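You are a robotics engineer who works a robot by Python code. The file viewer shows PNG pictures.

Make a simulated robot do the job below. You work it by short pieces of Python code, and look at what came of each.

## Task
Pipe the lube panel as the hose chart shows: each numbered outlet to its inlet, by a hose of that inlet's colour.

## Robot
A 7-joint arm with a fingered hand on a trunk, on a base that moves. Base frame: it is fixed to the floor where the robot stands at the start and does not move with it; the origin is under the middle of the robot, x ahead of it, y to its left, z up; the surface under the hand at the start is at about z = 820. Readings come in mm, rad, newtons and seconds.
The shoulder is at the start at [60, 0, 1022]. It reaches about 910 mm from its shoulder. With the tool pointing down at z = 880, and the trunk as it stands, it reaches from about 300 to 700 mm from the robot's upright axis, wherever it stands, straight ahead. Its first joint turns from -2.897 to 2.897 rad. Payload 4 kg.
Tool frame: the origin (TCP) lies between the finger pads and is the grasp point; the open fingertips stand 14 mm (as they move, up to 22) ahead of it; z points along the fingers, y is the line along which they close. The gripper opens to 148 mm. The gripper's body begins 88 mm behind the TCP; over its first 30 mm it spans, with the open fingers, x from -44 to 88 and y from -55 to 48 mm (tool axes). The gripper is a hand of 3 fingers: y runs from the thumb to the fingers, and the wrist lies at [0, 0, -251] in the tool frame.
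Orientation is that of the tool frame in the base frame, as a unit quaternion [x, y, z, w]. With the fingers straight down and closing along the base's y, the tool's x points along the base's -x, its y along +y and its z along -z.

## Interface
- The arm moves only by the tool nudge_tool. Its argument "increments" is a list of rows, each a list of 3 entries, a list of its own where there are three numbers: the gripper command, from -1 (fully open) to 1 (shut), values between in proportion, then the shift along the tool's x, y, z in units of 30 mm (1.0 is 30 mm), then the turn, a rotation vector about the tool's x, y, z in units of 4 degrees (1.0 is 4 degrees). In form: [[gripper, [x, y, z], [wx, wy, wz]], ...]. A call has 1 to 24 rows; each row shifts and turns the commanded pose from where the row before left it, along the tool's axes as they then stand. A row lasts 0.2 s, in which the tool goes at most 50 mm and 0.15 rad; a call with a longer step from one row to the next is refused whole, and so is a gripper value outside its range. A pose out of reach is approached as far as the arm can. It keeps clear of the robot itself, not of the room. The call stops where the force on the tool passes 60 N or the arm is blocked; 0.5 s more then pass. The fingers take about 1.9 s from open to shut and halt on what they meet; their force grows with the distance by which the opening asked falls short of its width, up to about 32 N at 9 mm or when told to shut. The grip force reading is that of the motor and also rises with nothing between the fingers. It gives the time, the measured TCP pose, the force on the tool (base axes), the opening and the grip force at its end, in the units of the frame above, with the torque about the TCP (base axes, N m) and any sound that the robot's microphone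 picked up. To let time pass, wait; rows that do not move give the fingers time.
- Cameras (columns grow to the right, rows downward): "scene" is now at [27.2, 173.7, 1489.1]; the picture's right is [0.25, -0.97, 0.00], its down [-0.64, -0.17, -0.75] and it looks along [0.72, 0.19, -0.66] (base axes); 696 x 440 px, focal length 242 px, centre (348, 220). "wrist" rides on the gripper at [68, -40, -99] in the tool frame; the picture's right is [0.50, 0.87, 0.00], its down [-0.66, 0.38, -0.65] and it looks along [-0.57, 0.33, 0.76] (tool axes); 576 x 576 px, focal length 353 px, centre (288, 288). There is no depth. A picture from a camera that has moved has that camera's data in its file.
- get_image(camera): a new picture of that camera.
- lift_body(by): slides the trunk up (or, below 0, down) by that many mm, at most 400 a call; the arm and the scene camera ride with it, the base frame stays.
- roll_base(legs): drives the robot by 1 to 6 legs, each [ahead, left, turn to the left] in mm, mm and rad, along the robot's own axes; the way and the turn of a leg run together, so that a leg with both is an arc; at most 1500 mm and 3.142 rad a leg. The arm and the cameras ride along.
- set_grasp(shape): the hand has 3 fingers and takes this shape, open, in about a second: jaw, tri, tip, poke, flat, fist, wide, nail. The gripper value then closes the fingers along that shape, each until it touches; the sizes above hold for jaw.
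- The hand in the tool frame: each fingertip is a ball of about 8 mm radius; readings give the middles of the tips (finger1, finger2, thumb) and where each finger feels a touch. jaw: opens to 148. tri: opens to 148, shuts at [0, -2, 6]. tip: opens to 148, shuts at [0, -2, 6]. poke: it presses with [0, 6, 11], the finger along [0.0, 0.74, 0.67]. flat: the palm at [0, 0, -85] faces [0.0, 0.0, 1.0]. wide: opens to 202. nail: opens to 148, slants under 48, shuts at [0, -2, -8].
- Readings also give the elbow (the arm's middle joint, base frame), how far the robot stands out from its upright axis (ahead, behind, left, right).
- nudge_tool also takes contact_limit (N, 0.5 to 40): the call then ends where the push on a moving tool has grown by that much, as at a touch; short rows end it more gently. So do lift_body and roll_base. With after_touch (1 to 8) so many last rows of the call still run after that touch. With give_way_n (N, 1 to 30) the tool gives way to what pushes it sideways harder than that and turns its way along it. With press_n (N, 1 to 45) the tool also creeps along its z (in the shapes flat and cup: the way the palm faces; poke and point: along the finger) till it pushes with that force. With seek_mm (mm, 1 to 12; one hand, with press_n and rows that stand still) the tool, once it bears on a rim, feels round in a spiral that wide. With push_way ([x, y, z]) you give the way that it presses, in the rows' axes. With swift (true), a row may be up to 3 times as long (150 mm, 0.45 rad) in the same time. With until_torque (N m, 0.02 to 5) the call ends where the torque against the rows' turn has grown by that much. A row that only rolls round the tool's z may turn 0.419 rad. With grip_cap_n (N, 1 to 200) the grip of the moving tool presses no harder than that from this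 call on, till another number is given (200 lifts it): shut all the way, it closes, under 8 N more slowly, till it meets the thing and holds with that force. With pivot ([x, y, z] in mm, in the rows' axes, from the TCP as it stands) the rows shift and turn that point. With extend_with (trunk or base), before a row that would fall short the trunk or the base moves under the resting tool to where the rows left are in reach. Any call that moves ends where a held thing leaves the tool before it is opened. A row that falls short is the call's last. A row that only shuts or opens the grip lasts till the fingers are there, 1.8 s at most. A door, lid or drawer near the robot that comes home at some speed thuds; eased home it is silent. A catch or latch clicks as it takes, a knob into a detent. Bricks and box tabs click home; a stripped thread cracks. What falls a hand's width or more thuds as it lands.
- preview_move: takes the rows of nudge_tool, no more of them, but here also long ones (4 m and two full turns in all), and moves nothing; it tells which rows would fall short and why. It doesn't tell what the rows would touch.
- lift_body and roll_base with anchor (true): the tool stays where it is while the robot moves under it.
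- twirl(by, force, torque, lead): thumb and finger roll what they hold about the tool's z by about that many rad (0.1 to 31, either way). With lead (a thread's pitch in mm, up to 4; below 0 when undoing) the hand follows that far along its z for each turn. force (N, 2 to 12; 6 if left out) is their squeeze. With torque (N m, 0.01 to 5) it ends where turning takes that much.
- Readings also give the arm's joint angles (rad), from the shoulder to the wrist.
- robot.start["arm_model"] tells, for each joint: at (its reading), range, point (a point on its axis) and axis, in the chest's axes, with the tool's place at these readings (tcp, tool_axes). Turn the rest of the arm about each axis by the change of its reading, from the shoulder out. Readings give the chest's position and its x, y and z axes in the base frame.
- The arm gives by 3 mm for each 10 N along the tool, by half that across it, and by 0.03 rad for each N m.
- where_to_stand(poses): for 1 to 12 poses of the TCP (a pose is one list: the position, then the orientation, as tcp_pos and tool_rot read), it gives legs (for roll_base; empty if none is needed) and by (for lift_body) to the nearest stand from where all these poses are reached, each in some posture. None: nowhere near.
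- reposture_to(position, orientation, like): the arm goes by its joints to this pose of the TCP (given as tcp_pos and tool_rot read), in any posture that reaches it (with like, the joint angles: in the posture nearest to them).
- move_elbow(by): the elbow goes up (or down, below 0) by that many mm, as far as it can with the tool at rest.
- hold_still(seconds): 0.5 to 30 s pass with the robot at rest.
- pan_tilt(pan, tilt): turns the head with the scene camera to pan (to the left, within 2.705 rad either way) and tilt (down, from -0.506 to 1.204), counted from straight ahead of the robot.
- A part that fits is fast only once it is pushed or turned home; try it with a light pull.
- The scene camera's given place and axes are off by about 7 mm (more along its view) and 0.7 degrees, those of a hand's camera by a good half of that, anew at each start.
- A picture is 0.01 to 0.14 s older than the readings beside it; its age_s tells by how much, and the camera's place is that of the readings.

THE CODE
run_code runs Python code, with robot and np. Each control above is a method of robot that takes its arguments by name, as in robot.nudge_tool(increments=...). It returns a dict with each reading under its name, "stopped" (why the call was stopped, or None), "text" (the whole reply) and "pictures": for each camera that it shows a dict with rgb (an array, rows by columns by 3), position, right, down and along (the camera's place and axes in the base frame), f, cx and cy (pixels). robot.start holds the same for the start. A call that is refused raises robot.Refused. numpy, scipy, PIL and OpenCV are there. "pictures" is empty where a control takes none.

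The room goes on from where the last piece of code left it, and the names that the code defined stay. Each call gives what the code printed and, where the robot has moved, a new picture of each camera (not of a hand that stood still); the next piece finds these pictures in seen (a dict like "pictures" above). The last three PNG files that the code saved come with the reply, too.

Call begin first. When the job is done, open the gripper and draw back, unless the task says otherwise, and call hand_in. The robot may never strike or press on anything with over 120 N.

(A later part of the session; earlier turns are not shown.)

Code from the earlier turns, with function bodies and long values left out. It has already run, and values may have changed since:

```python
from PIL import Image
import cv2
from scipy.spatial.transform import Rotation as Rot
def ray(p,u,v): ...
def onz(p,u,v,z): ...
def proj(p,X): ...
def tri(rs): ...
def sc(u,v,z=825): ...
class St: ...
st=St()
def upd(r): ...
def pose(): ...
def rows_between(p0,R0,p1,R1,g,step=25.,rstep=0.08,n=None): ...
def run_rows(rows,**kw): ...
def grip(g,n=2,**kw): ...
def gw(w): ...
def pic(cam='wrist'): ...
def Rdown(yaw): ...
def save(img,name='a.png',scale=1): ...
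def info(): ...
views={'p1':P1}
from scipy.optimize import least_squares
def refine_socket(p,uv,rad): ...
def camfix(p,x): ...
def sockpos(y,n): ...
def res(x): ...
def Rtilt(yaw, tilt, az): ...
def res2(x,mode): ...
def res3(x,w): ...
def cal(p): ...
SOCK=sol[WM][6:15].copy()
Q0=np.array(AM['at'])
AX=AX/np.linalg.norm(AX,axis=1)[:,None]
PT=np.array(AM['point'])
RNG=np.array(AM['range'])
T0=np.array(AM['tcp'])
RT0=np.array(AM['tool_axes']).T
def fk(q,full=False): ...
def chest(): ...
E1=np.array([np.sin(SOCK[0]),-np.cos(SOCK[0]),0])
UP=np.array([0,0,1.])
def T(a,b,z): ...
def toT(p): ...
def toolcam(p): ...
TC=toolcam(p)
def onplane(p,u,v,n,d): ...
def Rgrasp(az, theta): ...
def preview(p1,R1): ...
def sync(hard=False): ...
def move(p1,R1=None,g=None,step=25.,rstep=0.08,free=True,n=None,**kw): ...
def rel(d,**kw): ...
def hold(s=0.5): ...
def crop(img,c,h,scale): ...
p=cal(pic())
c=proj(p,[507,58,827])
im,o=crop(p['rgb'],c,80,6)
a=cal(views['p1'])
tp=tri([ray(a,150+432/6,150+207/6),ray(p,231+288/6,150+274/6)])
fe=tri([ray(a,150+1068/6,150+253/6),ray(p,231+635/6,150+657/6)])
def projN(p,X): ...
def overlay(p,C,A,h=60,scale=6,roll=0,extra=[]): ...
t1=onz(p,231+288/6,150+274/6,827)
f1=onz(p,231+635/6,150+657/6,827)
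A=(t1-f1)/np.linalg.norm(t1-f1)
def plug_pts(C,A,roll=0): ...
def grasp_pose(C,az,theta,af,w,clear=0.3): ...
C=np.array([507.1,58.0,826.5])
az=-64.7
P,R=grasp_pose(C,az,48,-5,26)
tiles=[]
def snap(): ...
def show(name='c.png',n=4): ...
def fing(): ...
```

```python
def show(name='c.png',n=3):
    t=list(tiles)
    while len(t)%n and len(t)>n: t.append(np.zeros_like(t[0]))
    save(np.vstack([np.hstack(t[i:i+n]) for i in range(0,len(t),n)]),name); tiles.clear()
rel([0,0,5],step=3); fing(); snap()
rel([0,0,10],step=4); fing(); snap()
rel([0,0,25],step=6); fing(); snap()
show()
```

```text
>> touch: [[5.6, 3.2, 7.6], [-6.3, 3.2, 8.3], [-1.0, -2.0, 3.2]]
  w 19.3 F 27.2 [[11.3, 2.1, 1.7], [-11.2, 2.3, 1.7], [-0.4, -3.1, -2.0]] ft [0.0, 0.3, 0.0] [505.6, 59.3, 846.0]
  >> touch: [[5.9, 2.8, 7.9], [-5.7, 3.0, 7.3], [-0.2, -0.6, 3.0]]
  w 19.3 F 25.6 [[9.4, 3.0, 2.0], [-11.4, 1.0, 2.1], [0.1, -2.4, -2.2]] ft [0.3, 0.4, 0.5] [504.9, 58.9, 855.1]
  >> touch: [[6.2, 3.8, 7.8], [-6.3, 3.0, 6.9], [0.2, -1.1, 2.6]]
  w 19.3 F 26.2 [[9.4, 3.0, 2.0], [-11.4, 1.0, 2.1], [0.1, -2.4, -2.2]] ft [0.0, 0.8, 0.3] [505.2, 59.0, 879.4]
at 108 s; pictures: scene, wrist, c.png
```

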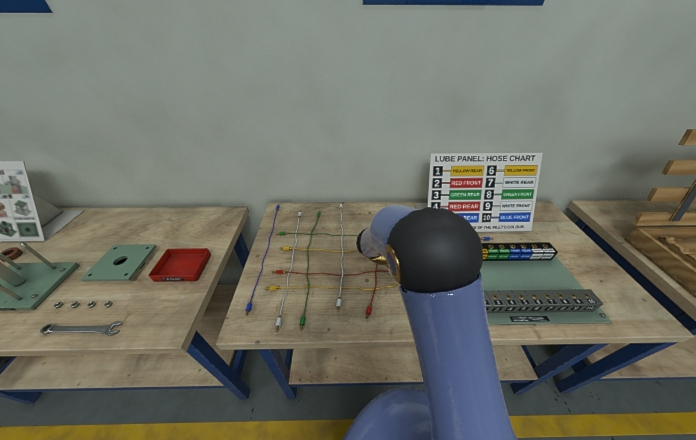

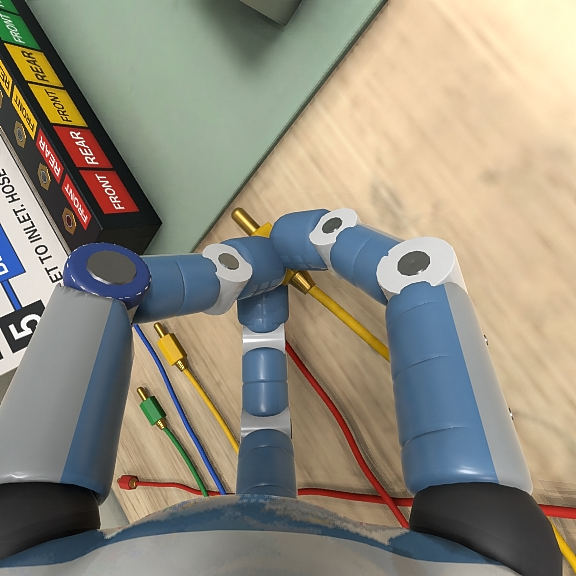

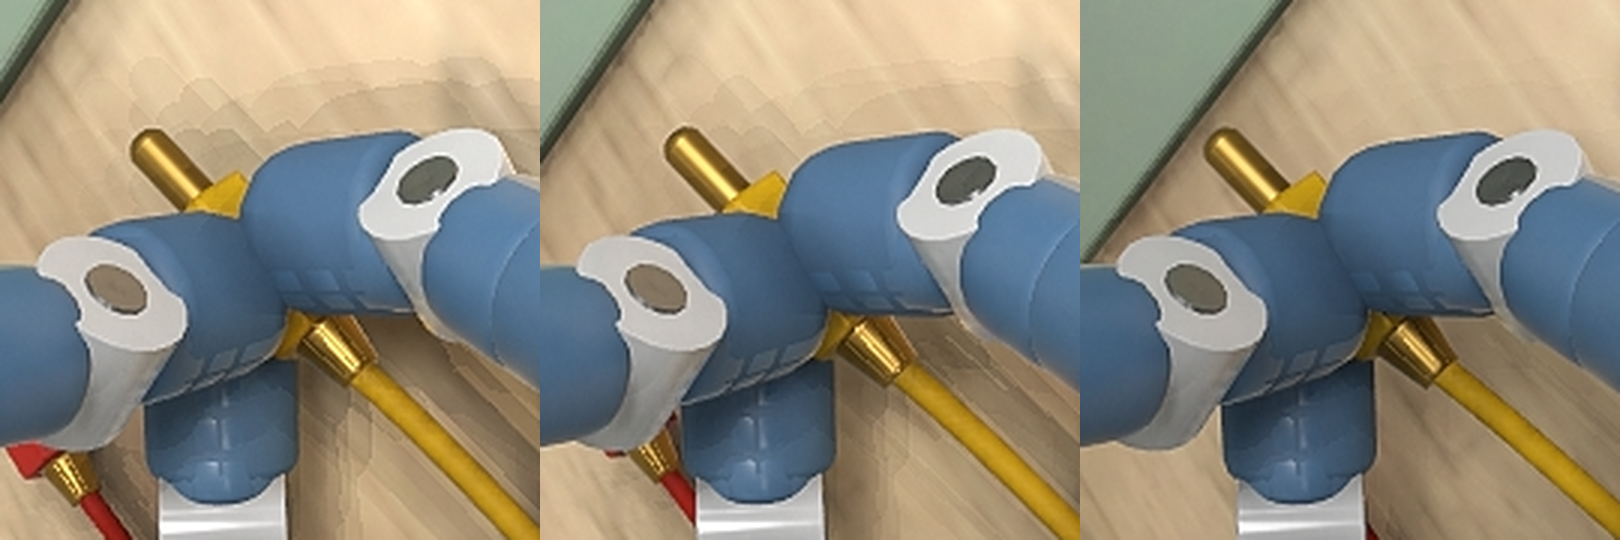

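```python
p=pic(); pc=cal(p)
t=onplane(TC,235.3,210.3,[1,0,0],0); f=onplane(TC,310,290,[1,0,0],0)
print(t,f,np.linalg.norm(t-f),np.degrees(np.arctan2(-(t-f)[1],(t-f)[2])))
print('before',R.T@(C+25*np.array([np.cos(np.radians(az)),np.sin(np.radians(az)),0])-[506.3,59,840.2]),R.T@(C-19*np.array([np.cos(np.radians(az)),np.sin(np.radians(az)),0])-[506.3,59,840.2]))
A_=(t-f)/np.linalg.norm(t-f); C_=(t+f)/2-3*A_
q=dict(TC);q['rgb']=p['rgb']
save(overlay(q,C_,A_,h=70)[0],'c.png'); print(st.r['text'])
```

```text
[  0.   -18.3   27.47] [ 0.   15.92 -2.3 ] 45.358638355174534 48.98629170653759
before [ -0.3  -10.34  27.74] [-0.3  22.36 -1.7 ]
time: 107.8
tcp_pos: [505.2, 59.0, 879.4]
tool_rot: [-0.206, 0.909, -0.352, 0.081]
ft_force: [0.0, 0.8, 0.3]
moment: [-0.01, -0.01, 0.02]
grip_width: 19.3
finger_force: 26.2
shape: jaw
fingertips: [[9.4, 3.0, 2.0], [-11.4, 1.0, 2.1], [0.1, -2.4, -2.2]]
touch: [[6.2, 3.8, 7.8], [-6.3, 3.0, 6.9], [0.2, -1.1, 2.6]]
joint angles: [-0.7, 0.529, -0.225, 1.953, -0.829, 0.913, -0.911]
elbow: [219.8, 122.0, 1295.6]
joints allow a turn about the tool's z of: [5.411, -2.269]
trunk travel left (down, up): [-457.0, 133.0]
robot x, y, heading: [-1.5, 2.2, -0.001]
stands out: [540.0, 285.0, 339.0, 261.0]
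chest position: [-0.2, -0.7, 1022.2]
chest axes: [[1.0, 0.0, 0.0001], [0.0, 1.0, -0.0001], [-0.0001, 0.0001, 1.0]]
head pan, tilt: [0.255, 0.724]
at 108 s; pictures: c.png
```

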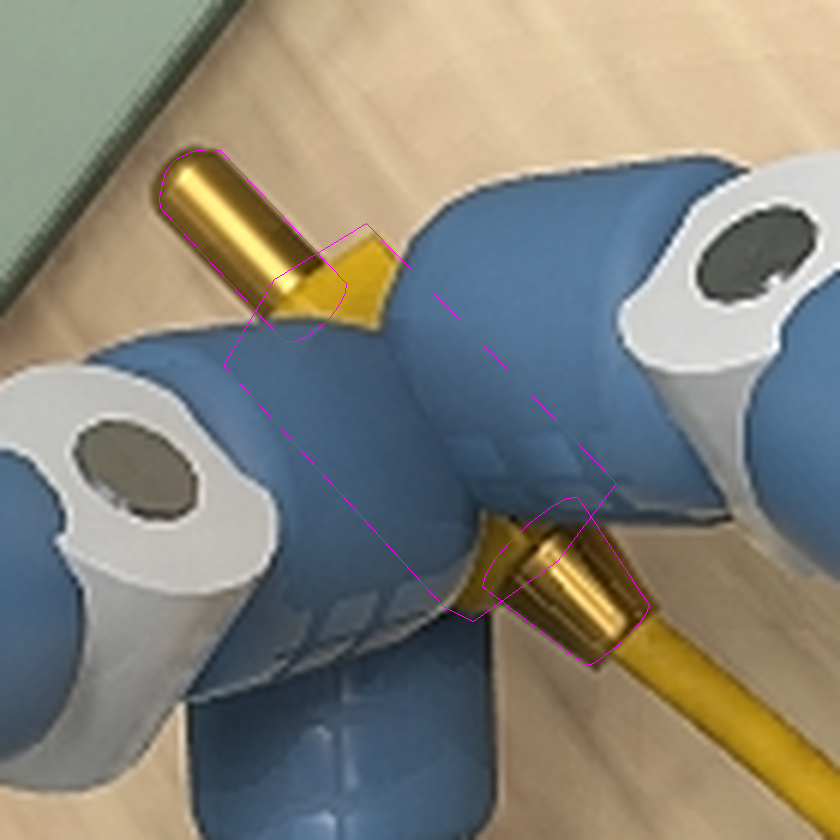

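```python
def Rins(az,theta):
    # plug (theta deg from tool z, toward the thumb) points straight down; tool z leans toward azimuth az
    return Rgrasp(az+180,90+theta)
P0,R0=st.cp.copy(),st.cR.copy()
move([495,85,920],Rgrasp(-64.7,90),step=10,rstep=0.06); fing(); snap()
print(preview([490,95,915],Rins(70,49)))
move([490,95,915],Rins(70,49),step=10,rstep=0.06); fing(); snap(); info()
show()
s=pic('scene'); save(s['rgb'][150:350,230:480],'b.png',5)
```

```text
>> touch: [[6.2, 4.0, 7.2], [-6.5, 2.7, 8.0], [1.0, -1.2, 2.9]]
  w 19.3 F 25.6 [[9.4, 3.0, 2.0], [-11.4, 1.0, 2.1], [0.1, -2.4, -2.2]] ft [-0.6, 0.2, -0.1] [496.4, 86.3, 919.9]
every row is in reach
fingertips at the last pose, as now bent (base frame): [[480.0, 100.0, 916.0], [500.0, 92.0, 915.0], [487.0, 90.0, 915.0]]
  >> touch: [[5.6, 3.3, 8.5], [-6.1, 2.6, 8.0], [-0.6, -0.6, 2.8]]
  w 19.0 F 25.9 [[9.4, 3.0, 2.0], [-11.4, 1.0, 2.1], [0.1, -2.4, -2.2]] ft [-0.3, 0.3, -0.6] [490.4, 94.2, 914.9]
{'time': 115.3, 'tcp_pos': [490.4, 94.2, 914.9], 'tool_rot': [0.161, 0.896, 0.407, 0.074], 'ft_force': [-0.3, 0.3, -0.6], 'grip_width': 19.0, 'finger_force': 25.9, 'fingertips': [[9.4, 3.0, 2.0], [-11.4, 1.0, 2.1], [0.1, -2.4, -2.2]], 'joint angles': [0.41, 0.379, 0.215, 2.15, 1.129, 0.871, -2.309], 'elbow': [206.3, -53.0, 1323.4]}
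at 116 s; pictures: scene, wrist, c.png, b.png
```

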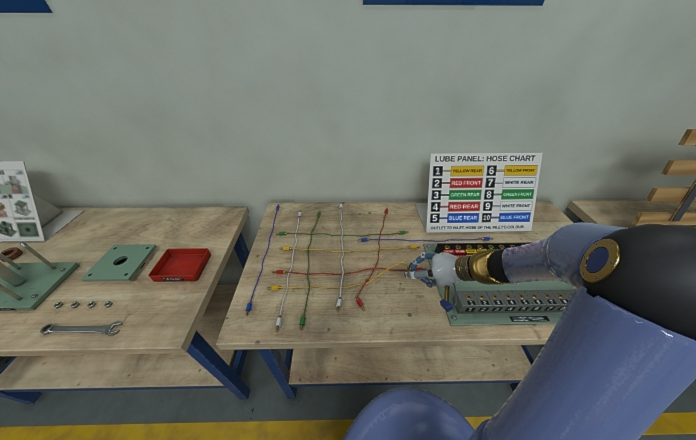

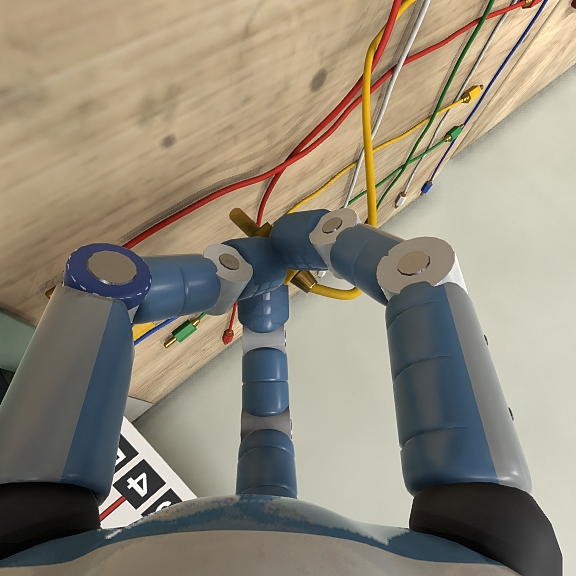

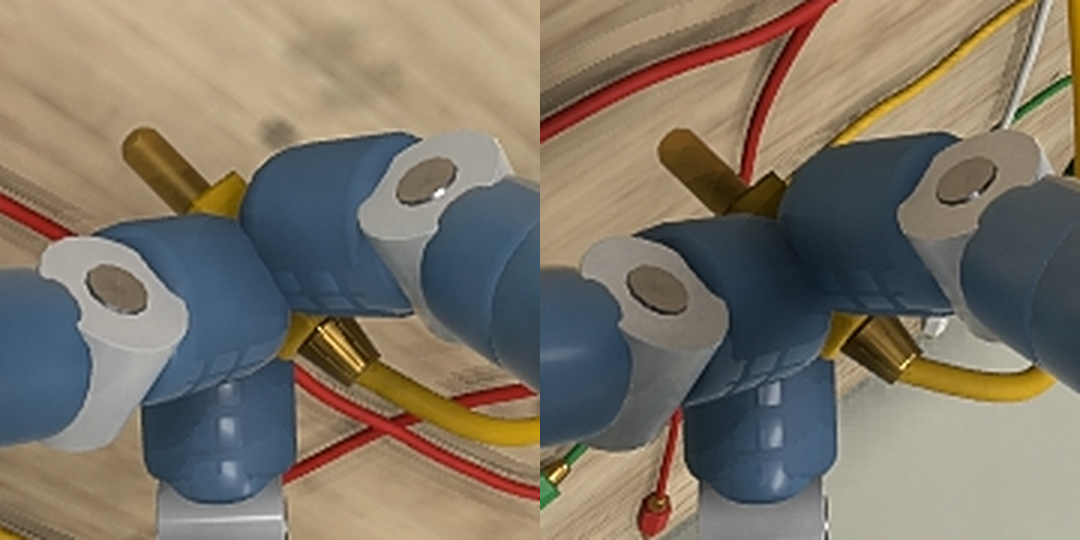

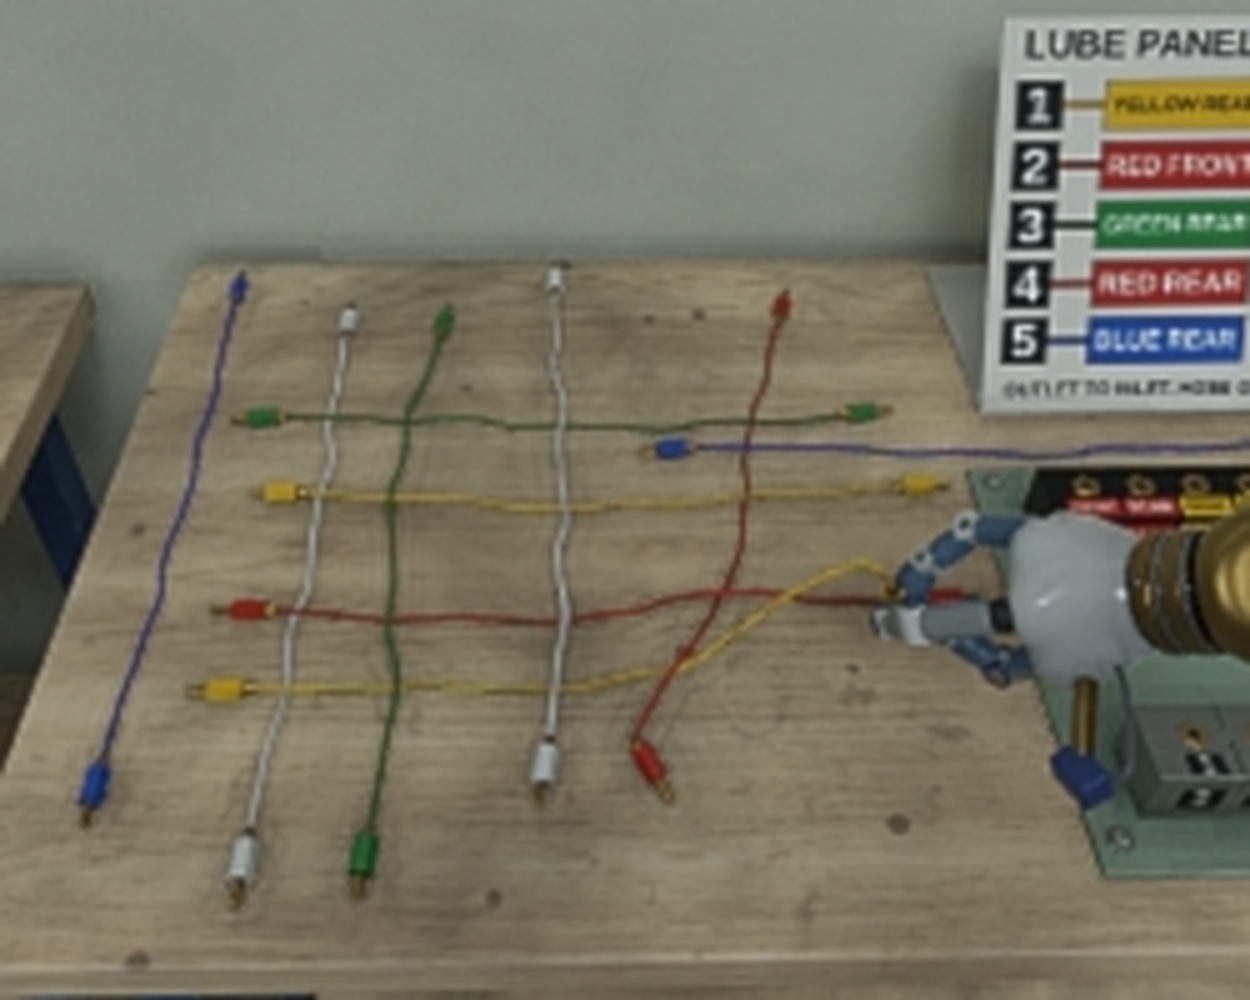

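```python
move([495,85,920],Rgrasp(-64.7,90),step=10,rstep=0.06)
move(P0,R0,step=10,rstep=0.06)
move([506,60,842],step=6)
move([506,60,830],step=1.5,contact_limit=2); fing()
grip(gw(30)); fing(); snap()
rel([0,0,40],step=8); snap()
move([500,150,960],Rdown(0),g=-1)
sv={}
for k,(pp,y) in {'A':([470,200,900],0),'B':([620,250,900],0),'C':([430,400,900],0),'D':([560,440,900],0)}.items():
    move(pp,Rtilt(y,15,210)); sv[k]=cal(pic())
show()
save(np.vstack([np.hstack([sv[k]['rgb'] for k in 'AB']),np.hstack([sv[k]['rgb'] for k in 'CD'])]),'b.png',1.6)
```

```text
>> touch: [[6.3, 2.7, 7.7], [-6.8, 2.8, 8.2], [-0.9, -1.2, 3.2]]
  >> touch: [[5.6, 2.8, 9.1], [-6.0, 3.4, 8.7], [0.1, -0.8, 3.0]]
  >> touch: [[5.6, 4.0, 8.0], [-6.1, 2.8, 7.3], [0.1, -0.4, 3.6]]
STOPPED: stopped in row 6: the force on the tool changed by as much as was asked; the commanded pose now lies on the row's line, as far along as the tool got
  >> touch: [[6.1, 2.8, 7.1], [-5.8, 2.3, 7.5], -]
  w 19.2 F 25.2 [[9.4, 3.0, 2.0], [-11.4, 1.0, 2.1], [0.2, -2.9, -1.9]] ft [-0.3, 0.5, 1.2] [506.5, 59.0, 836.4]
  >> touch: [[14.9, 13.0, 13.8], [-15.8, 13.4, 14.1], -]
  w 30.8 F 0.0 [[18.5, 9.9, 4.5], [-19.0, 9.5, 5.0], [0.7, -22.4, 5.9]] ft [1.6, -1.4, 8.0] [506.3, 58.4, 838.4]
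  >> out of reach, approached as far as the arm can: row 7 (row 7: the arm is stretched; short by 23.0 mm and 0.0 rad)
move err [-23.6  -8.   -0.8] 0.28
  >> out of reach, approached as far as the arm can: row 3 (row 3: the arm is stretched; short by 16.0 mm and 0.0 rad)
move err [-81.2 -24.3   1.3] 0.28
at 139 s; pictures: scene, wrist, c.png, b.png
```

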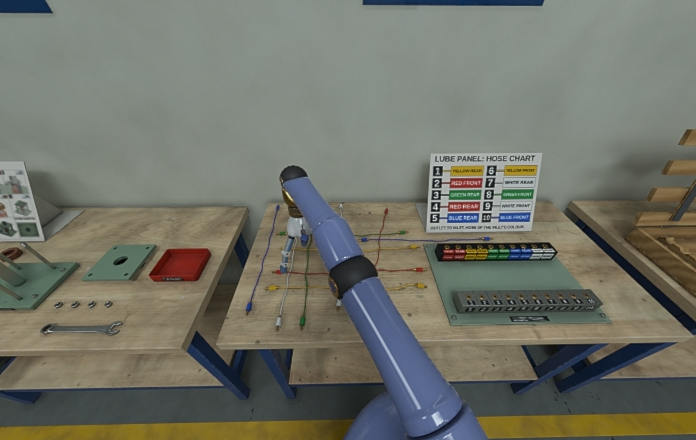

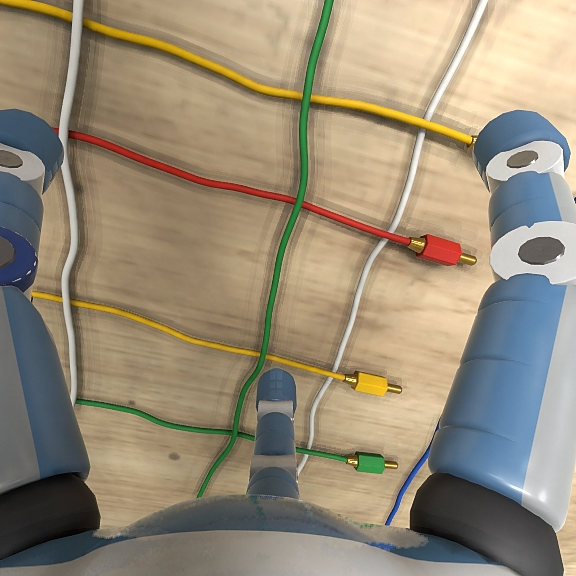

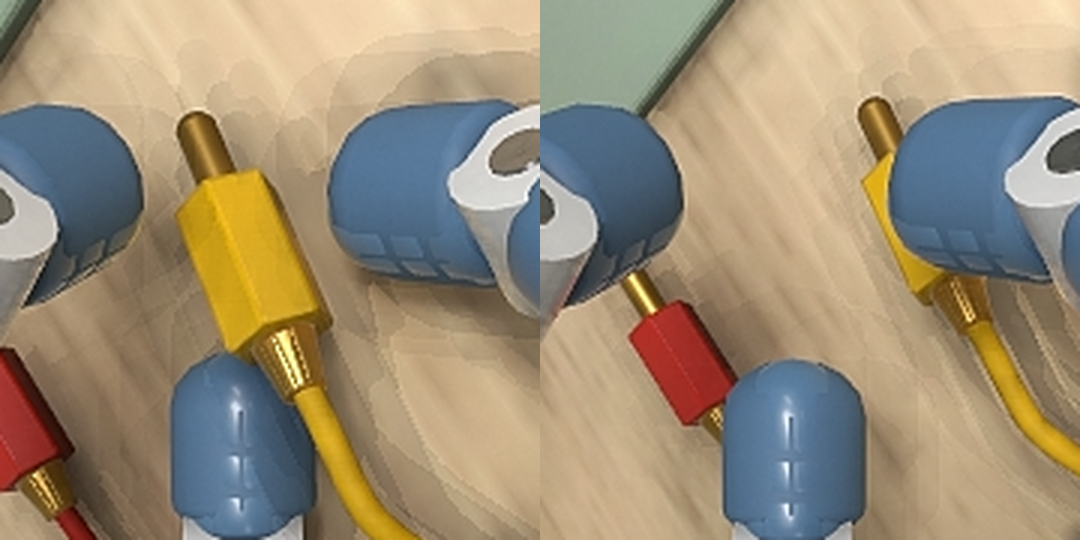

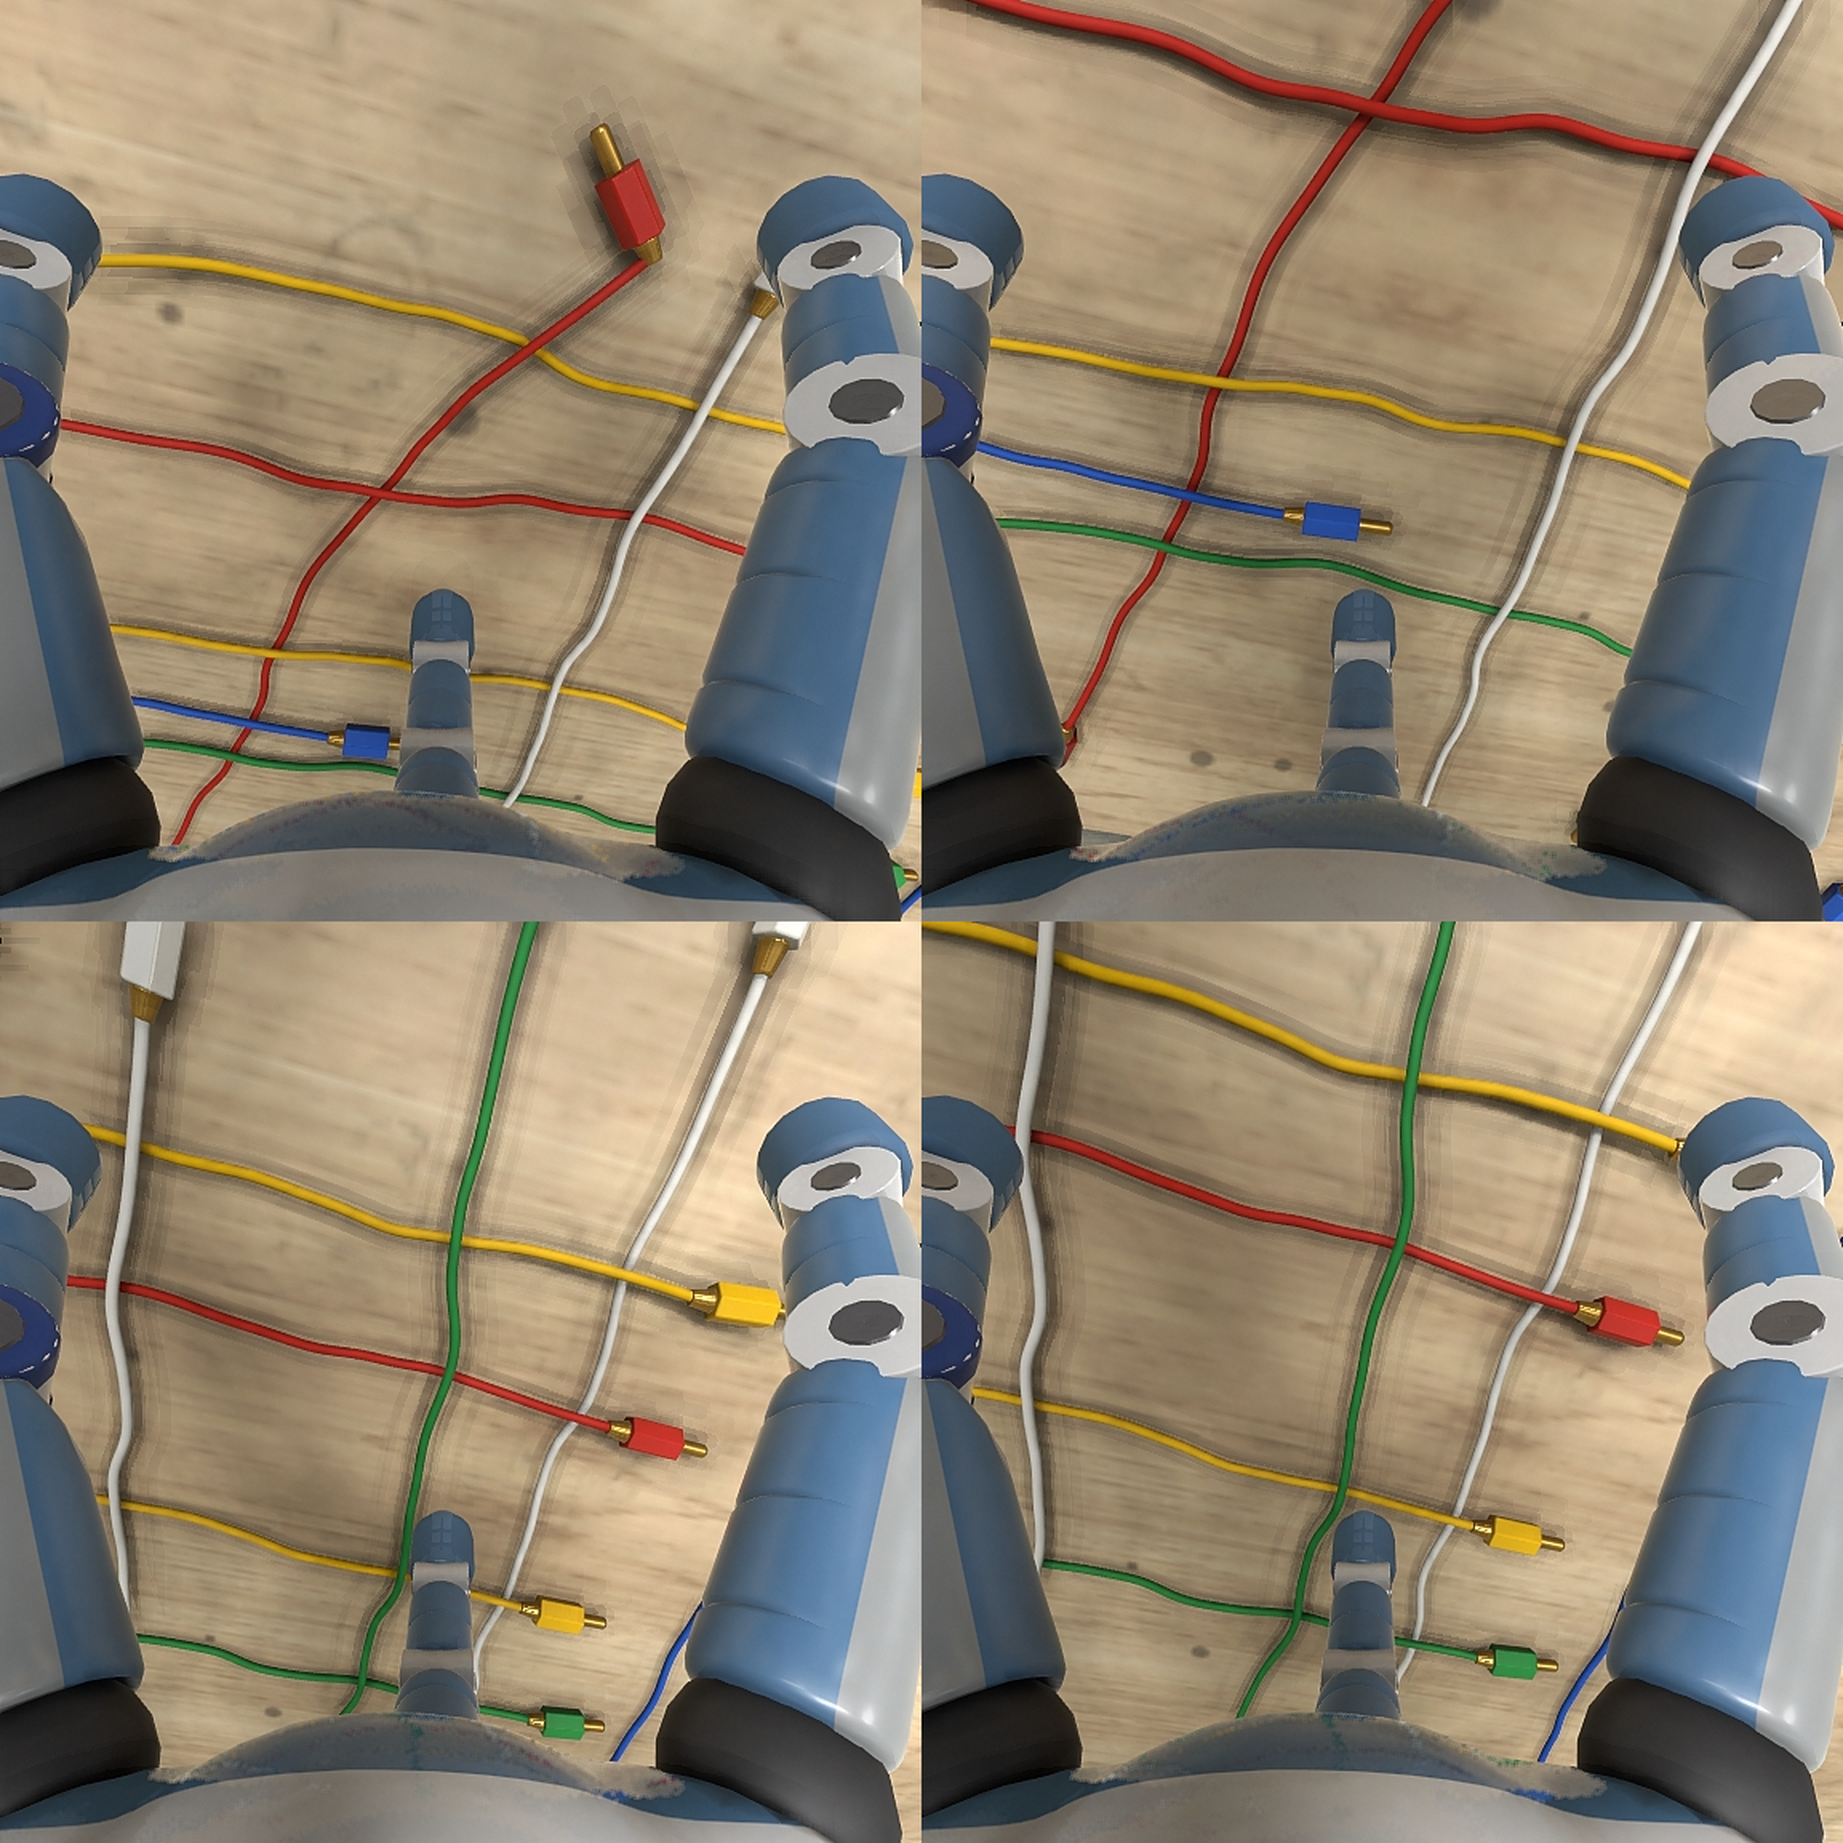

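```python
def fk_fast(q):
    R=np.eye(3);t=np.zeros(3);pts=np.zeros((7,3));axs=np.zeros((7,3))
    for i in range(7):
        pts[i]=R@PT[i]+t;axs[i]=R@AX[i]
        Ri=cv2.Rodrigues(AX[i]*(q[i]-Q0[i]))[0]
        t=R@(PT[i]-Ri@PT[i])+t;R=R@Ri
    return R@T0+t,R@RT0,pts,axs
MID=RNG.mean(1);HALF=(RNG[:,1]-RNG[:,0])/2
def ik(P,R,q0,base=None,it=60):
    if base is None: c,Rc=chest()
    else: c=np.array([base[0],base[1],base[3]]);Rc=Rot.from_euler('z',base[2]).as_matrix()
    P=Rc.T@(np.array(P)-c);R=Rc.T@R;q=np.array(q0,float)
    for k in range(it):
        p,Rq,pts,axs=fk_fast(q)
        e=np.r_[(P-p)/300,cv2.Rodrigues(R@Rq.T)[0].ravel()]
        J=np.vstack([np.cross(axs,p-pts).T/300,axs.T])
        Ji=J.T@np.linalg.inv(J@J.T+1e-3*np.eye(6))
        n=(q-MID)/HALF; gq=-0.15*n**5; gq[2]+=-0.03*q[2]
        dq=Ji@e+(np.eye(7)-Ji@J)@gq*(k<it-8)
        m=np.abs(dq).max()
        if m>0.3: dq*=0.3/m
        q=np.clip(q+dq,RNG[:,0],RNG[:,1])
    p,Rq,pts,axs=fk_fast(q)
    return q,np.linalg.norm(P-p)+300*np.linalg.norm(cv2.Rodrigues(R@Rq.T)[0]),np.min(np.minimum(q-RNG[:,0],RNG[:,1]-q))
def ikbest(P,R,base=None):
    out=[]
    c=chest()[0] if base is None else base; h=0 if base is None else base[2]
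    j1=-(np.arctan2(P[1]-c[1],P[0]-c[0])-h)
    for j7 in (-2.2,0,2.2):
        q,e,m=ik(P,R,[j1,0.5,0,1.5,0,1.0,j7],base); out.append((round(e>1)*e,-m,q))
    out.sort(key=lambda x:(x[0],x[1])); return out[0][2],round(out[0][0],1),round(-out[0][1],2)
TAZ=np.degrees(SOCK[0]); print(TAZ,toT([0,0,0]))
def sock(n): return sockpos(SOCK,n)
for trunk in (1022,1150):
  for sh in (0,-200):
    b=np.r_[(E1*sh)[:2],0,trunk]; print('--',trunk,sh)
    for th in (38,48): print('whB near',th,ikbest([385,298,838],Rgrasp(TAZ+180,th),b))
    for n in ('i9','i1'):
        for d in (-45,-80): print(n,d,ikbest(sock(n)+UP*20,Rins(TAZ+d,40),b))
    for n in ('o1','o10'): print(n,ikbest(sock(n)+UP*20,Rins(TAZ,40),b))
    print('trail',ikbest(T(-120,130,838),Rgrasp(TAZ+90,40),b))
```

```text
15.560007715290833 [-201.35 -440.93    0.  ]
-- 1022 0
Traceback (most recent call last):
  File "code19", line 38, in <module>
    for th in (38,48): print('whB near',th,ikbest([385,298,838],Rgrasp(TAZ+180,th),b))
                                           ~~~~~~^^^^^^^^^^^^^^^^^^^^^^^^^^^^^^^^^^^^
  File "code19", line 31, in ikbest
    q,e,m=ik(P,R,[j1,0.5,0,1.5,0,1.0,j7],base); out.append((round(e>1)*e,-m,q))
                                                            ~~~~~^^^^^
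TypeError: type numpy.bool doesn't define __round__ method
at 139 s; pictures: none, as the robot has not moved
```

```python
def ikbest(P,R,base=None):
    out=[]
    c=chest()[0] if base is None else base; h=0 if base is None else base[2]
    j1=-(np.arctan2(P[1]-c[1],P[0]-c[0])-h)
    for j7 in (-2.2,0,2.2):
        q,e,m=ik(P,R,[j1,0.5,0,1.5,0,1.0,j7],base); out.append((float(e) if e>1 else 0,-m,q))
    out.sort(key=lambda x:(x[0],x[1])); return out[0][2],round(out[0][0],1),round(float(-out[0][1]),2)
for trunk in (1022,1150):
  for sh in (0,-200):
    b=np.r_[(E1*sh)[:2],0,trunk]; print('--',trunk,sh)
    for th in (38,48): print('whB near',th,ikbest([385,298,838],Rgrasp(TAZ+180,th),b))
    for n in ('i9','i1'):
        for d in (-45,-80): print(n,d,ikbest(sock(n)+UP*20,Rins(TAZ+d,40),b))
    for n in ('o1','o10'): print(n,ikbest(sock(n)+UP*20,Rins(TAZ,40),b))
    print('trail',ikbest(T(-120,130,838),Rgrasp(TAZ+90,40),b))
upd(robot.pan_tilt(pan=0.255,tilt=1.2)); s=pic('scene'); save(s['rgb'],'b.png',2)
upd(robot.pan_tilt(pan=0.255,tilt=0.85))
```

```text
-- 1022 0
whB near 38 (array([-0.49,  1.18,  0.25,  0.92,  0.1 ,  1.9 ,  0.41]), 0, 0.1)
whB near 48 (array([-0.49,  1.02,  0.23,  1.14,  0.08,  1.68,  0.39]), 0, 0.33)
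i9 -45 (array([ 0.22,  0.95, -0.37,  1.13,  0.46,  0.42, -0.18]), 0, 1.1)
i9 -80 (array([ 0.05,  1.18, -0.66,  0.76,  0.08,  0.83,  0.9 ]), 0, 0.72)
i1 -45 (array([-0.23,  0.57, -0.15,  1.8 , -1.04,  0.37,  1.56]), 0, 0.77)
i1 -80 (array([-0.49,  0.81, -0.42,  1.42, -0.51,  0.85,  1.66]), 0, 1.15)
o1 (array([ 1.1 ,  0.25,  0.73,  2.44, -1.41, -0.27,  0.78]), 0, 0.12)
o10 (array([ 1.11,  0.88,  0.36,  1.27,  0.51,  0.81, -1.5 ]), 0, 1.18)
trail (array([0.36, 1.01, 0.29, 1.27, 0.54, 1.34, 0.89]), 0, 0.67)
-- 1022 -200
whB near 38 (array([-0.27,  1.05,  0.  ,  1.17, -0.  ,  1.83,  0.  ]), 0, 0.17)
whB near 48 (array([-0.27,  0.91,  0.  ,  1.35, -0.  ,  1.62,  0.  ]), 0, 0.39)
i9 -45 (array([ 0.62,  1.33,  0.03,  0.33,  0.06,  0.75, -0.15]), 78.6, 0.3)
i9 -80 (array([ 0.43,  1.48, -0.81,  0.14,  0.39,  0.98,  0.69]), 107.6, 0.11)
i1 -45 (array([ 0.32,  0.74,  0.09,  1.48, -0.74,  0.32,  0.88]), 0, 1.09)
i1 -80 (array([-0.06,  0.93, -0.35,  1.15, -0.46,  0.75,  1.31]), 0, 1.12)
o1 (array([ 1.57,  0.86,  1.11,  1.88, -0.36,  0.41, -0.78]), 0, 0.69)
o10 (array([ 1.01,  1.33,  0.1 ,  0.33,  0.53,  1.25, -1.37]), 112.4, 0.3)
trail (array([0.48, 1.44, 0.08, 0.33, 0.58, 1.9 , 0.91]), 29.9, 0.1)
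-- 1150 0
whB near 38 (array([-0.53,  1.47,  0.2 ,  0.72,  0.09,  1.81,  0.35]), 0, 0.19)
whB near 48 (array([-0.51,  1.28,  0.2 ,  1.04,  0.05,  1.52,  0.35]), 0, 0.49)
i9 -45 (array([ 0.36,  1.14, -0.09,  1.13, -0.03,  0.19,  0.17]), 0, 0.92)
i9 -80 (array([ 0.15,  1.33, -0.34,  0.74, -0.36,  0.68,  1.2 ]), 0, 0.71)
i1 -45 (array([-0.61,  0.98, -0.66,  1.79, -0.79, -0.03,  1.65]), 0, 0.78)
i1 -80 (array([-0.4 ,  1.03, -0.27,  1.41, -0.72,  0.72,  1.95]), 0, 1.03)
o1 (array([ 0.16,  0.65, -0.28,  2.43, -0.84, -0.76,  0.26]), 0, 0.13)
o10 (array([ 1.01,  1.08,  0.19,  1.26,  0.8 ,  0.7 , -1.81]), 0, 0.98)
trail (array([0.35, 1.29, 0.28, 1.15, 0.51, 1.22, 0.79]), 0, 0.77)
-- 1150 -200
whB near 38 (array([-0.27,  1.33,  0.  ,  1.02, -0.  ,  1.7 ,  0.  ]), 0, 0.31)
whB near 48 (array([-0.27,  1.17,  0.  ,  1.27, -0.  ,  1.43,  0.  ]), 0, 0.57)
i9 -45 (array([ 0.62,  1.5 ,  0.02,  0.35,  0.08,  0.57, -0.17]), 80.6, 0.32)
i9 -80 (array([ 0.48,  1.5 , -0.25,  0.35, -0.21,  0.72,  0.84]), 113.2, 0.31)
i1 -45 (array([ 0.11,  0.99, -0.23,  1.47, -0.91,  0.03,  1.25]), 0, 1.07)
i1 -80 (array([ 0.04,  1.13, -0.15,  1.14, -0.8 ,  0.65,  1.65]), 0, 0.93)
o1 (array([ 1.5 ,  1.15,  0.98,  1.87, -0.9 ,  0.24, -0.46]), 0, 0.69)
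o10 (array([ 1.01,  1.62,  0.42,  0.09,  0.21,  1.22, -1.4 ]), 115.0, 0.05)
trail (array([0.47, 1.62, 0.06, 0.33, 0.54, 1.78, 0.8 ]), 46.3, 0.23)
at 142 s; pictures: scene, wrist, b.png
```

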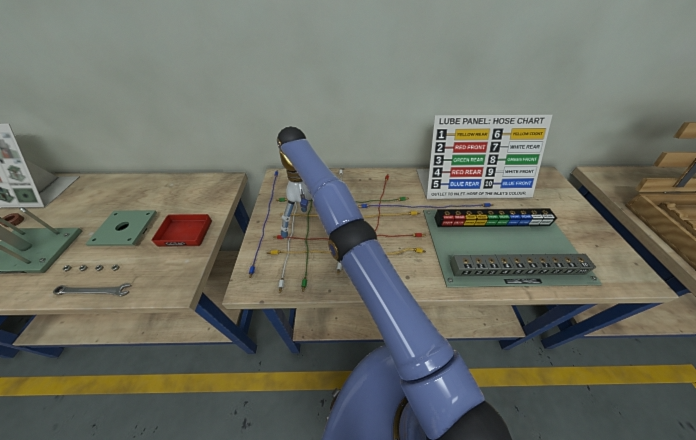

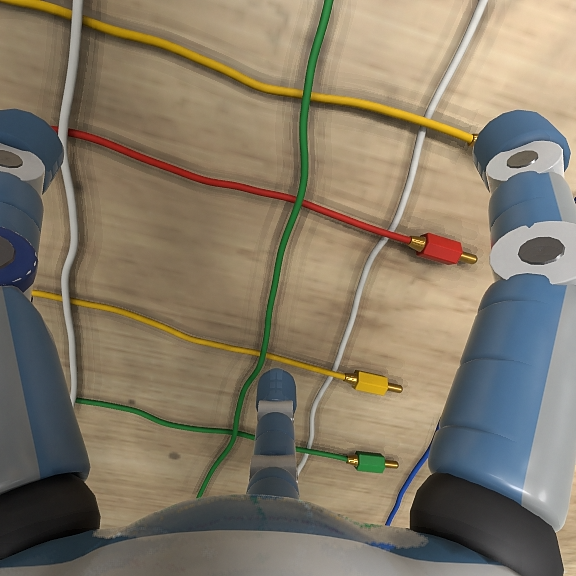

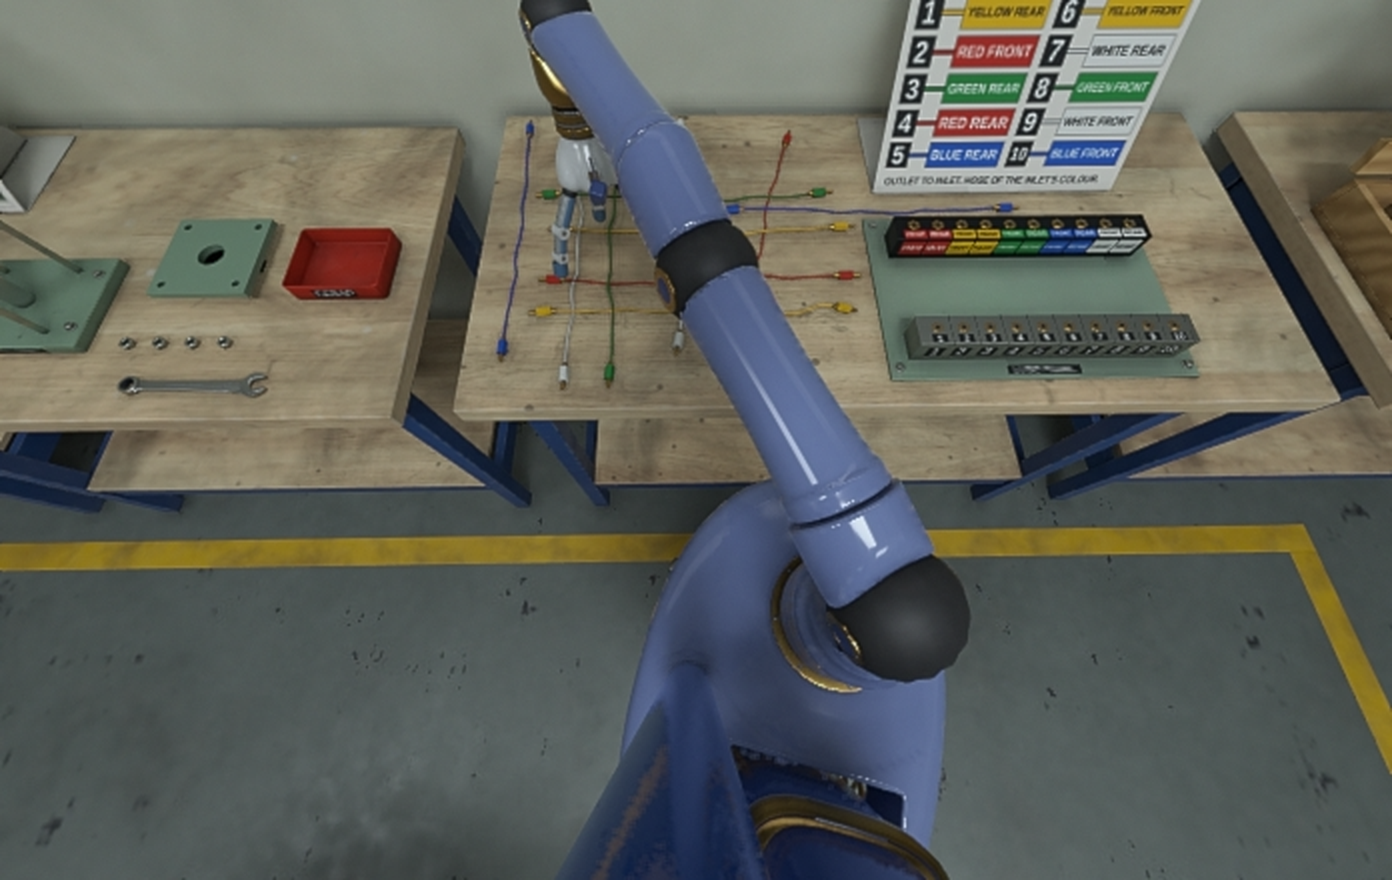

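```python
from scipy.ndimage import map_coordinates
def azv(az): return np.array([np.cos(np.radians(az)),np.sin(np.radians(az)),0])
def colmask(img,col):
    h=cv2.cvtColor(np.ascontiguousarray(img),cv2.COLOR_RGB2HSV).astype(int);H,S,V=h[...,0],h[...,1],h[...,2]
    if col=='r': return ((H<7)|(H>172))&(S>130)&(V>45)
    if col=='y': return (H>=20)&(H<=30)&(S>175)&(V>100)
    if col=='g': return (H>50)&(H<85)&(S>115)&(V>35)
    if col=='b': return (H>107)&(H<122)&(S>150)&(V>70)
    if col=='w': return (S<32)&(V>115)
    if col=='brass': return (H>=12)&(H<=26)&(S>115)
def hulls(p,C,A,roll): return [cv2.convexHull(projN(p,P).astype(np.float32),returnPoints=False).ravel() for P in plug_pts(C,A,roll)]
def edge_fit(p,par2pose,x0,sig,occ=None,parts=(0,1,2),rng=(4,3,2,2)):
    img=cv2.GaussianBlur(p['rgb'].astype(np.float32),(0,0),0.6); img=np.log(img+25)
    x=np.array(x0,float); x0=x.copy()
    for rad in rng:
        C,A,roll=par2pose(x); PP=plug_pts(C,A,roll); UV=[projN(p,P) for P in PP]; HH=hulls(p,C,A,roll); S=[]
        polys=[UV[k][HH[k]].astype(np.float32) for k in range(3)]
        for k in parts:
            h=HH[k]; cen=UV[k][h].mean(0)
            for i in range(len(h)):
                a,b=h[i],h[(i+1)%len(h)]; d=UV[k][b]-UV[k][a]; L=np.linalg.norm(d)
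                if L<0.4: continue
                n=np.array([d[1],-d[0]])/L
                if n@(UV[k][a]-cen)<0: n=-n
                m=max(1,int(L/1.5))
                for t in (np.arange(m)+.5)/m:
                    q=UV[k][a]+t*d
                    if not(8<q[0]<568 and 8<q[1]<568): continue
                    if any(cv2.pointPolygonTest(polys[j],(float(q[0]),float(q[1])),True)>-1.5 for j in range(3) if j!=k): continue
                    if occ is not None and occ[int(q[1]),int(q[0])]: continue
                    ts=np.arange(-rad-1,rad+1.01,0.25); pts=q+np.outer(ts,n)-0.5
                    pr=np.array([map_coordinates(img[...,c],[pts[:,1],pts[:,0]],order=1) for c in range(3)]).T
                    dd=pr[8:]-pr[:-8]; g=np.linalg.norm(dd-0.5*dd.mean(1,keepdims=True),axis=1); j=np.argmax(g*np.exp(-0.5*(ts[4:-4]/(1.5*rad))**2))
                    if g[j]<0.08: continue
                    S.append((k,a,b,t,n,q+n*ts[4+j],min(1,g[j]/0.25)*min(1,L/1.5)))
        if len(S)<8: return x,99,0
        def f(x):
            C,A,roll=par2pose(x); U=[projN(p,P) for P in plug_pts(C,A,roll)]
            return np.r_[[w*(n@(U[k][a]*(1-t)+U[k][b]*t-q))/0.5 for k,a,b,t,n,q,w in S],(x-x0)/sig]
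        s=least_squares(f,x,loss='cauchy'); x=s.x
    e=np.abs(f(x)[:len(S)])*0.5
    return x,float(np.median(e)),len(S)
def region_score(p,mb,mr,C,A):
    pin,body,fer=[cv2.convexHull((projN(p,P)-0.5).astype(np.float32)) for P in plug_pts(C,A)]
    al=np.vstack([pin,body,fer]).reshape(-1,2); o=np.maximum(al.min(0).astype(int)-1,0); e=np.minimum(al.max(0).astype(int)+2,576)
    if (e<=o).any(): return -1
    lab=np.zeros((e[1]-o[1],e[0]-o[0]),np.uint8)
    for h,v in ((pin,2),(fer,2),(body,1)): cv2.fillConvexPoly(lab,((h-o)*16).astype(np.int32),v,shift=4)
    b=mb[o[1]:e[1],o[0]:e[0]];r=mr[o[1]:e[1],o[0]:e[0]]
    return (b[lab==1].sum()+1.5*r[lab==2].sum())/((lab==1).sum()+1.5*(lab==2).sum()+1)
def find_plug(p,col,guess,zc=826.5,rad=25,az0=None,daz=180):
    mb=colmask(p['rgb'],col); mr=colmask(p['rgb'],'brass')
    if col=='y': mr=mr&~(mb&(cv2.erode(mb.astype(np.uint8),np.ones((11,11)))>0))
    g=np.array([guess[0],guess[1],zc]); sc_=353/((g-p['position'])@p['along'])
    dt=cv2.distanceTransform(mb.astype(np.uint8),cv2.DIST_L2,3); dt=cv2.GaussianBlur(dt,(0,0),2.5*sc_)
    vv,uu=np.nonzero(dt>1.3*sc_)
    d=p['along']+np.outer((uu+.5-288)/p['f'],p['right'])+np.outer((vv+.5-288)/p['f'],p['down']); X=p['position']+d*((zc-p['position'][2])/d[:,2])[:,None]
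    ok=np.linalg.norm(X-g,axis=1)<rad
    if not ok.any(): print('no blob'); return None
    C=X[ok][np.argmax(dt[vv[ok],uu[ok]])]
    best=[]
    for az in (np.arange(0,360,12) if az0 is None else np.arange(az0-daz,az0+daz+1,8)):
        for s_ in (-3,0,3): best.append((region_score(p,mb,mr,C+azv(az)*s_,azv(az)),az,s_))
    _,az,s_=max(best); x=np.r_[(C+azv(az)*s_)[:2],az]; cur=_
    for stp in (1.5,0.7):
        for it in range(8):
            c_=[(region_score(p,mb,mr,np.r_[(x+dx)[:2],zc],azv((x+dx)[2])),tuple(dx)) for dx in np.vstack([np.diag([1,1,3.]),-np.diag([1,1,3.])])*stp]
            s2,dx=max(c_)
            if s2<=cur: break
            cur=s2;x=x+dx
    x2,e,n=edge_fit(p,lambda x:(np.array([x[0],x[1],zc]),azv(x[2]),x[3]),np.r_[x,0],np.array([1.5,1.5,5,0.2]),rng=(3,2,2))
    C=np.array([x2[0],x2[1],zc]); az=(x2[2]+180)%360-180
    print('plug',col,C,'T',toT(C)[:2],'az %.1f roll %.2f score %.2f edge %.2f n %d'%(az,x2[3],cur,e,n))
    tiles.append(cv2.resize(overlay(p,C,azv(az),h=60,scale=4,roll=x2[3])[0],(480,480)))
    return C,az
def snap(): 
    p=pic(); tiles.append(crop(p['rgb'],(275,250),80,3)[0]); return p
find_plug(sv['A'],'r',[400,200],rad=40); find_plug(sv['B'],'b',[660,275],rad=40)
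move([430,330,950],Rdown(60))
print(preview([400,300,880],Rgrasp(195.6,60)))
move([400,300,880],Rgrasp(195.6,60),g=gw(90)); grip(gw(90)); info()
p=cal(pic()); C,az=find_plug(p,'w',[385,298],az0=195,daz=40)
show()
```

```text
plug r [402.8  229.68 826.5 ] T [-314.56    8.73] az -118.8 roll 0.12 score 0.89 edge 0.21 n 146
plug b [663.97 265.22 826.5 ] T [-278.74  269.86] az 110.7 roll -0.03 score 0.82 edge 0.24 n 108
every row is in reach
fingertips at the last pose, as now bent (base frame): [[413.0, 377.0, 855.0], [451.0, 240.0, 854.0], [329.0, 280.0, 916.0]]
{'time': 152.5, 'tcp_pos': [400.1, 299.6, 879.0], 'tool_rot': [0.586, 0.768, -0.208, -0.156], 'ft_force': [0.4, 0.8, -1.1], 'grip_width': 89.1, 'finger_force': 0.1, 'fingertips': [[45.9, 26.2, 5.5], [-45.4, 27.4, 6.3], [-0.1, -53.3, 5.9]], 'joint angles': [-0.738, 0.826, -0.187, 1.272, 0.284, 1.567, 0.232], 'elbow': [265.0, 176.8, 1223.8]}
plug w [389.46 285.32 826.5 ] T [-371.74   10.8 ] az -173.0 roll -0.02 score 0.87 edge 0.24 n 137
at 153 s; pictures: scene, wrist, c.png
```

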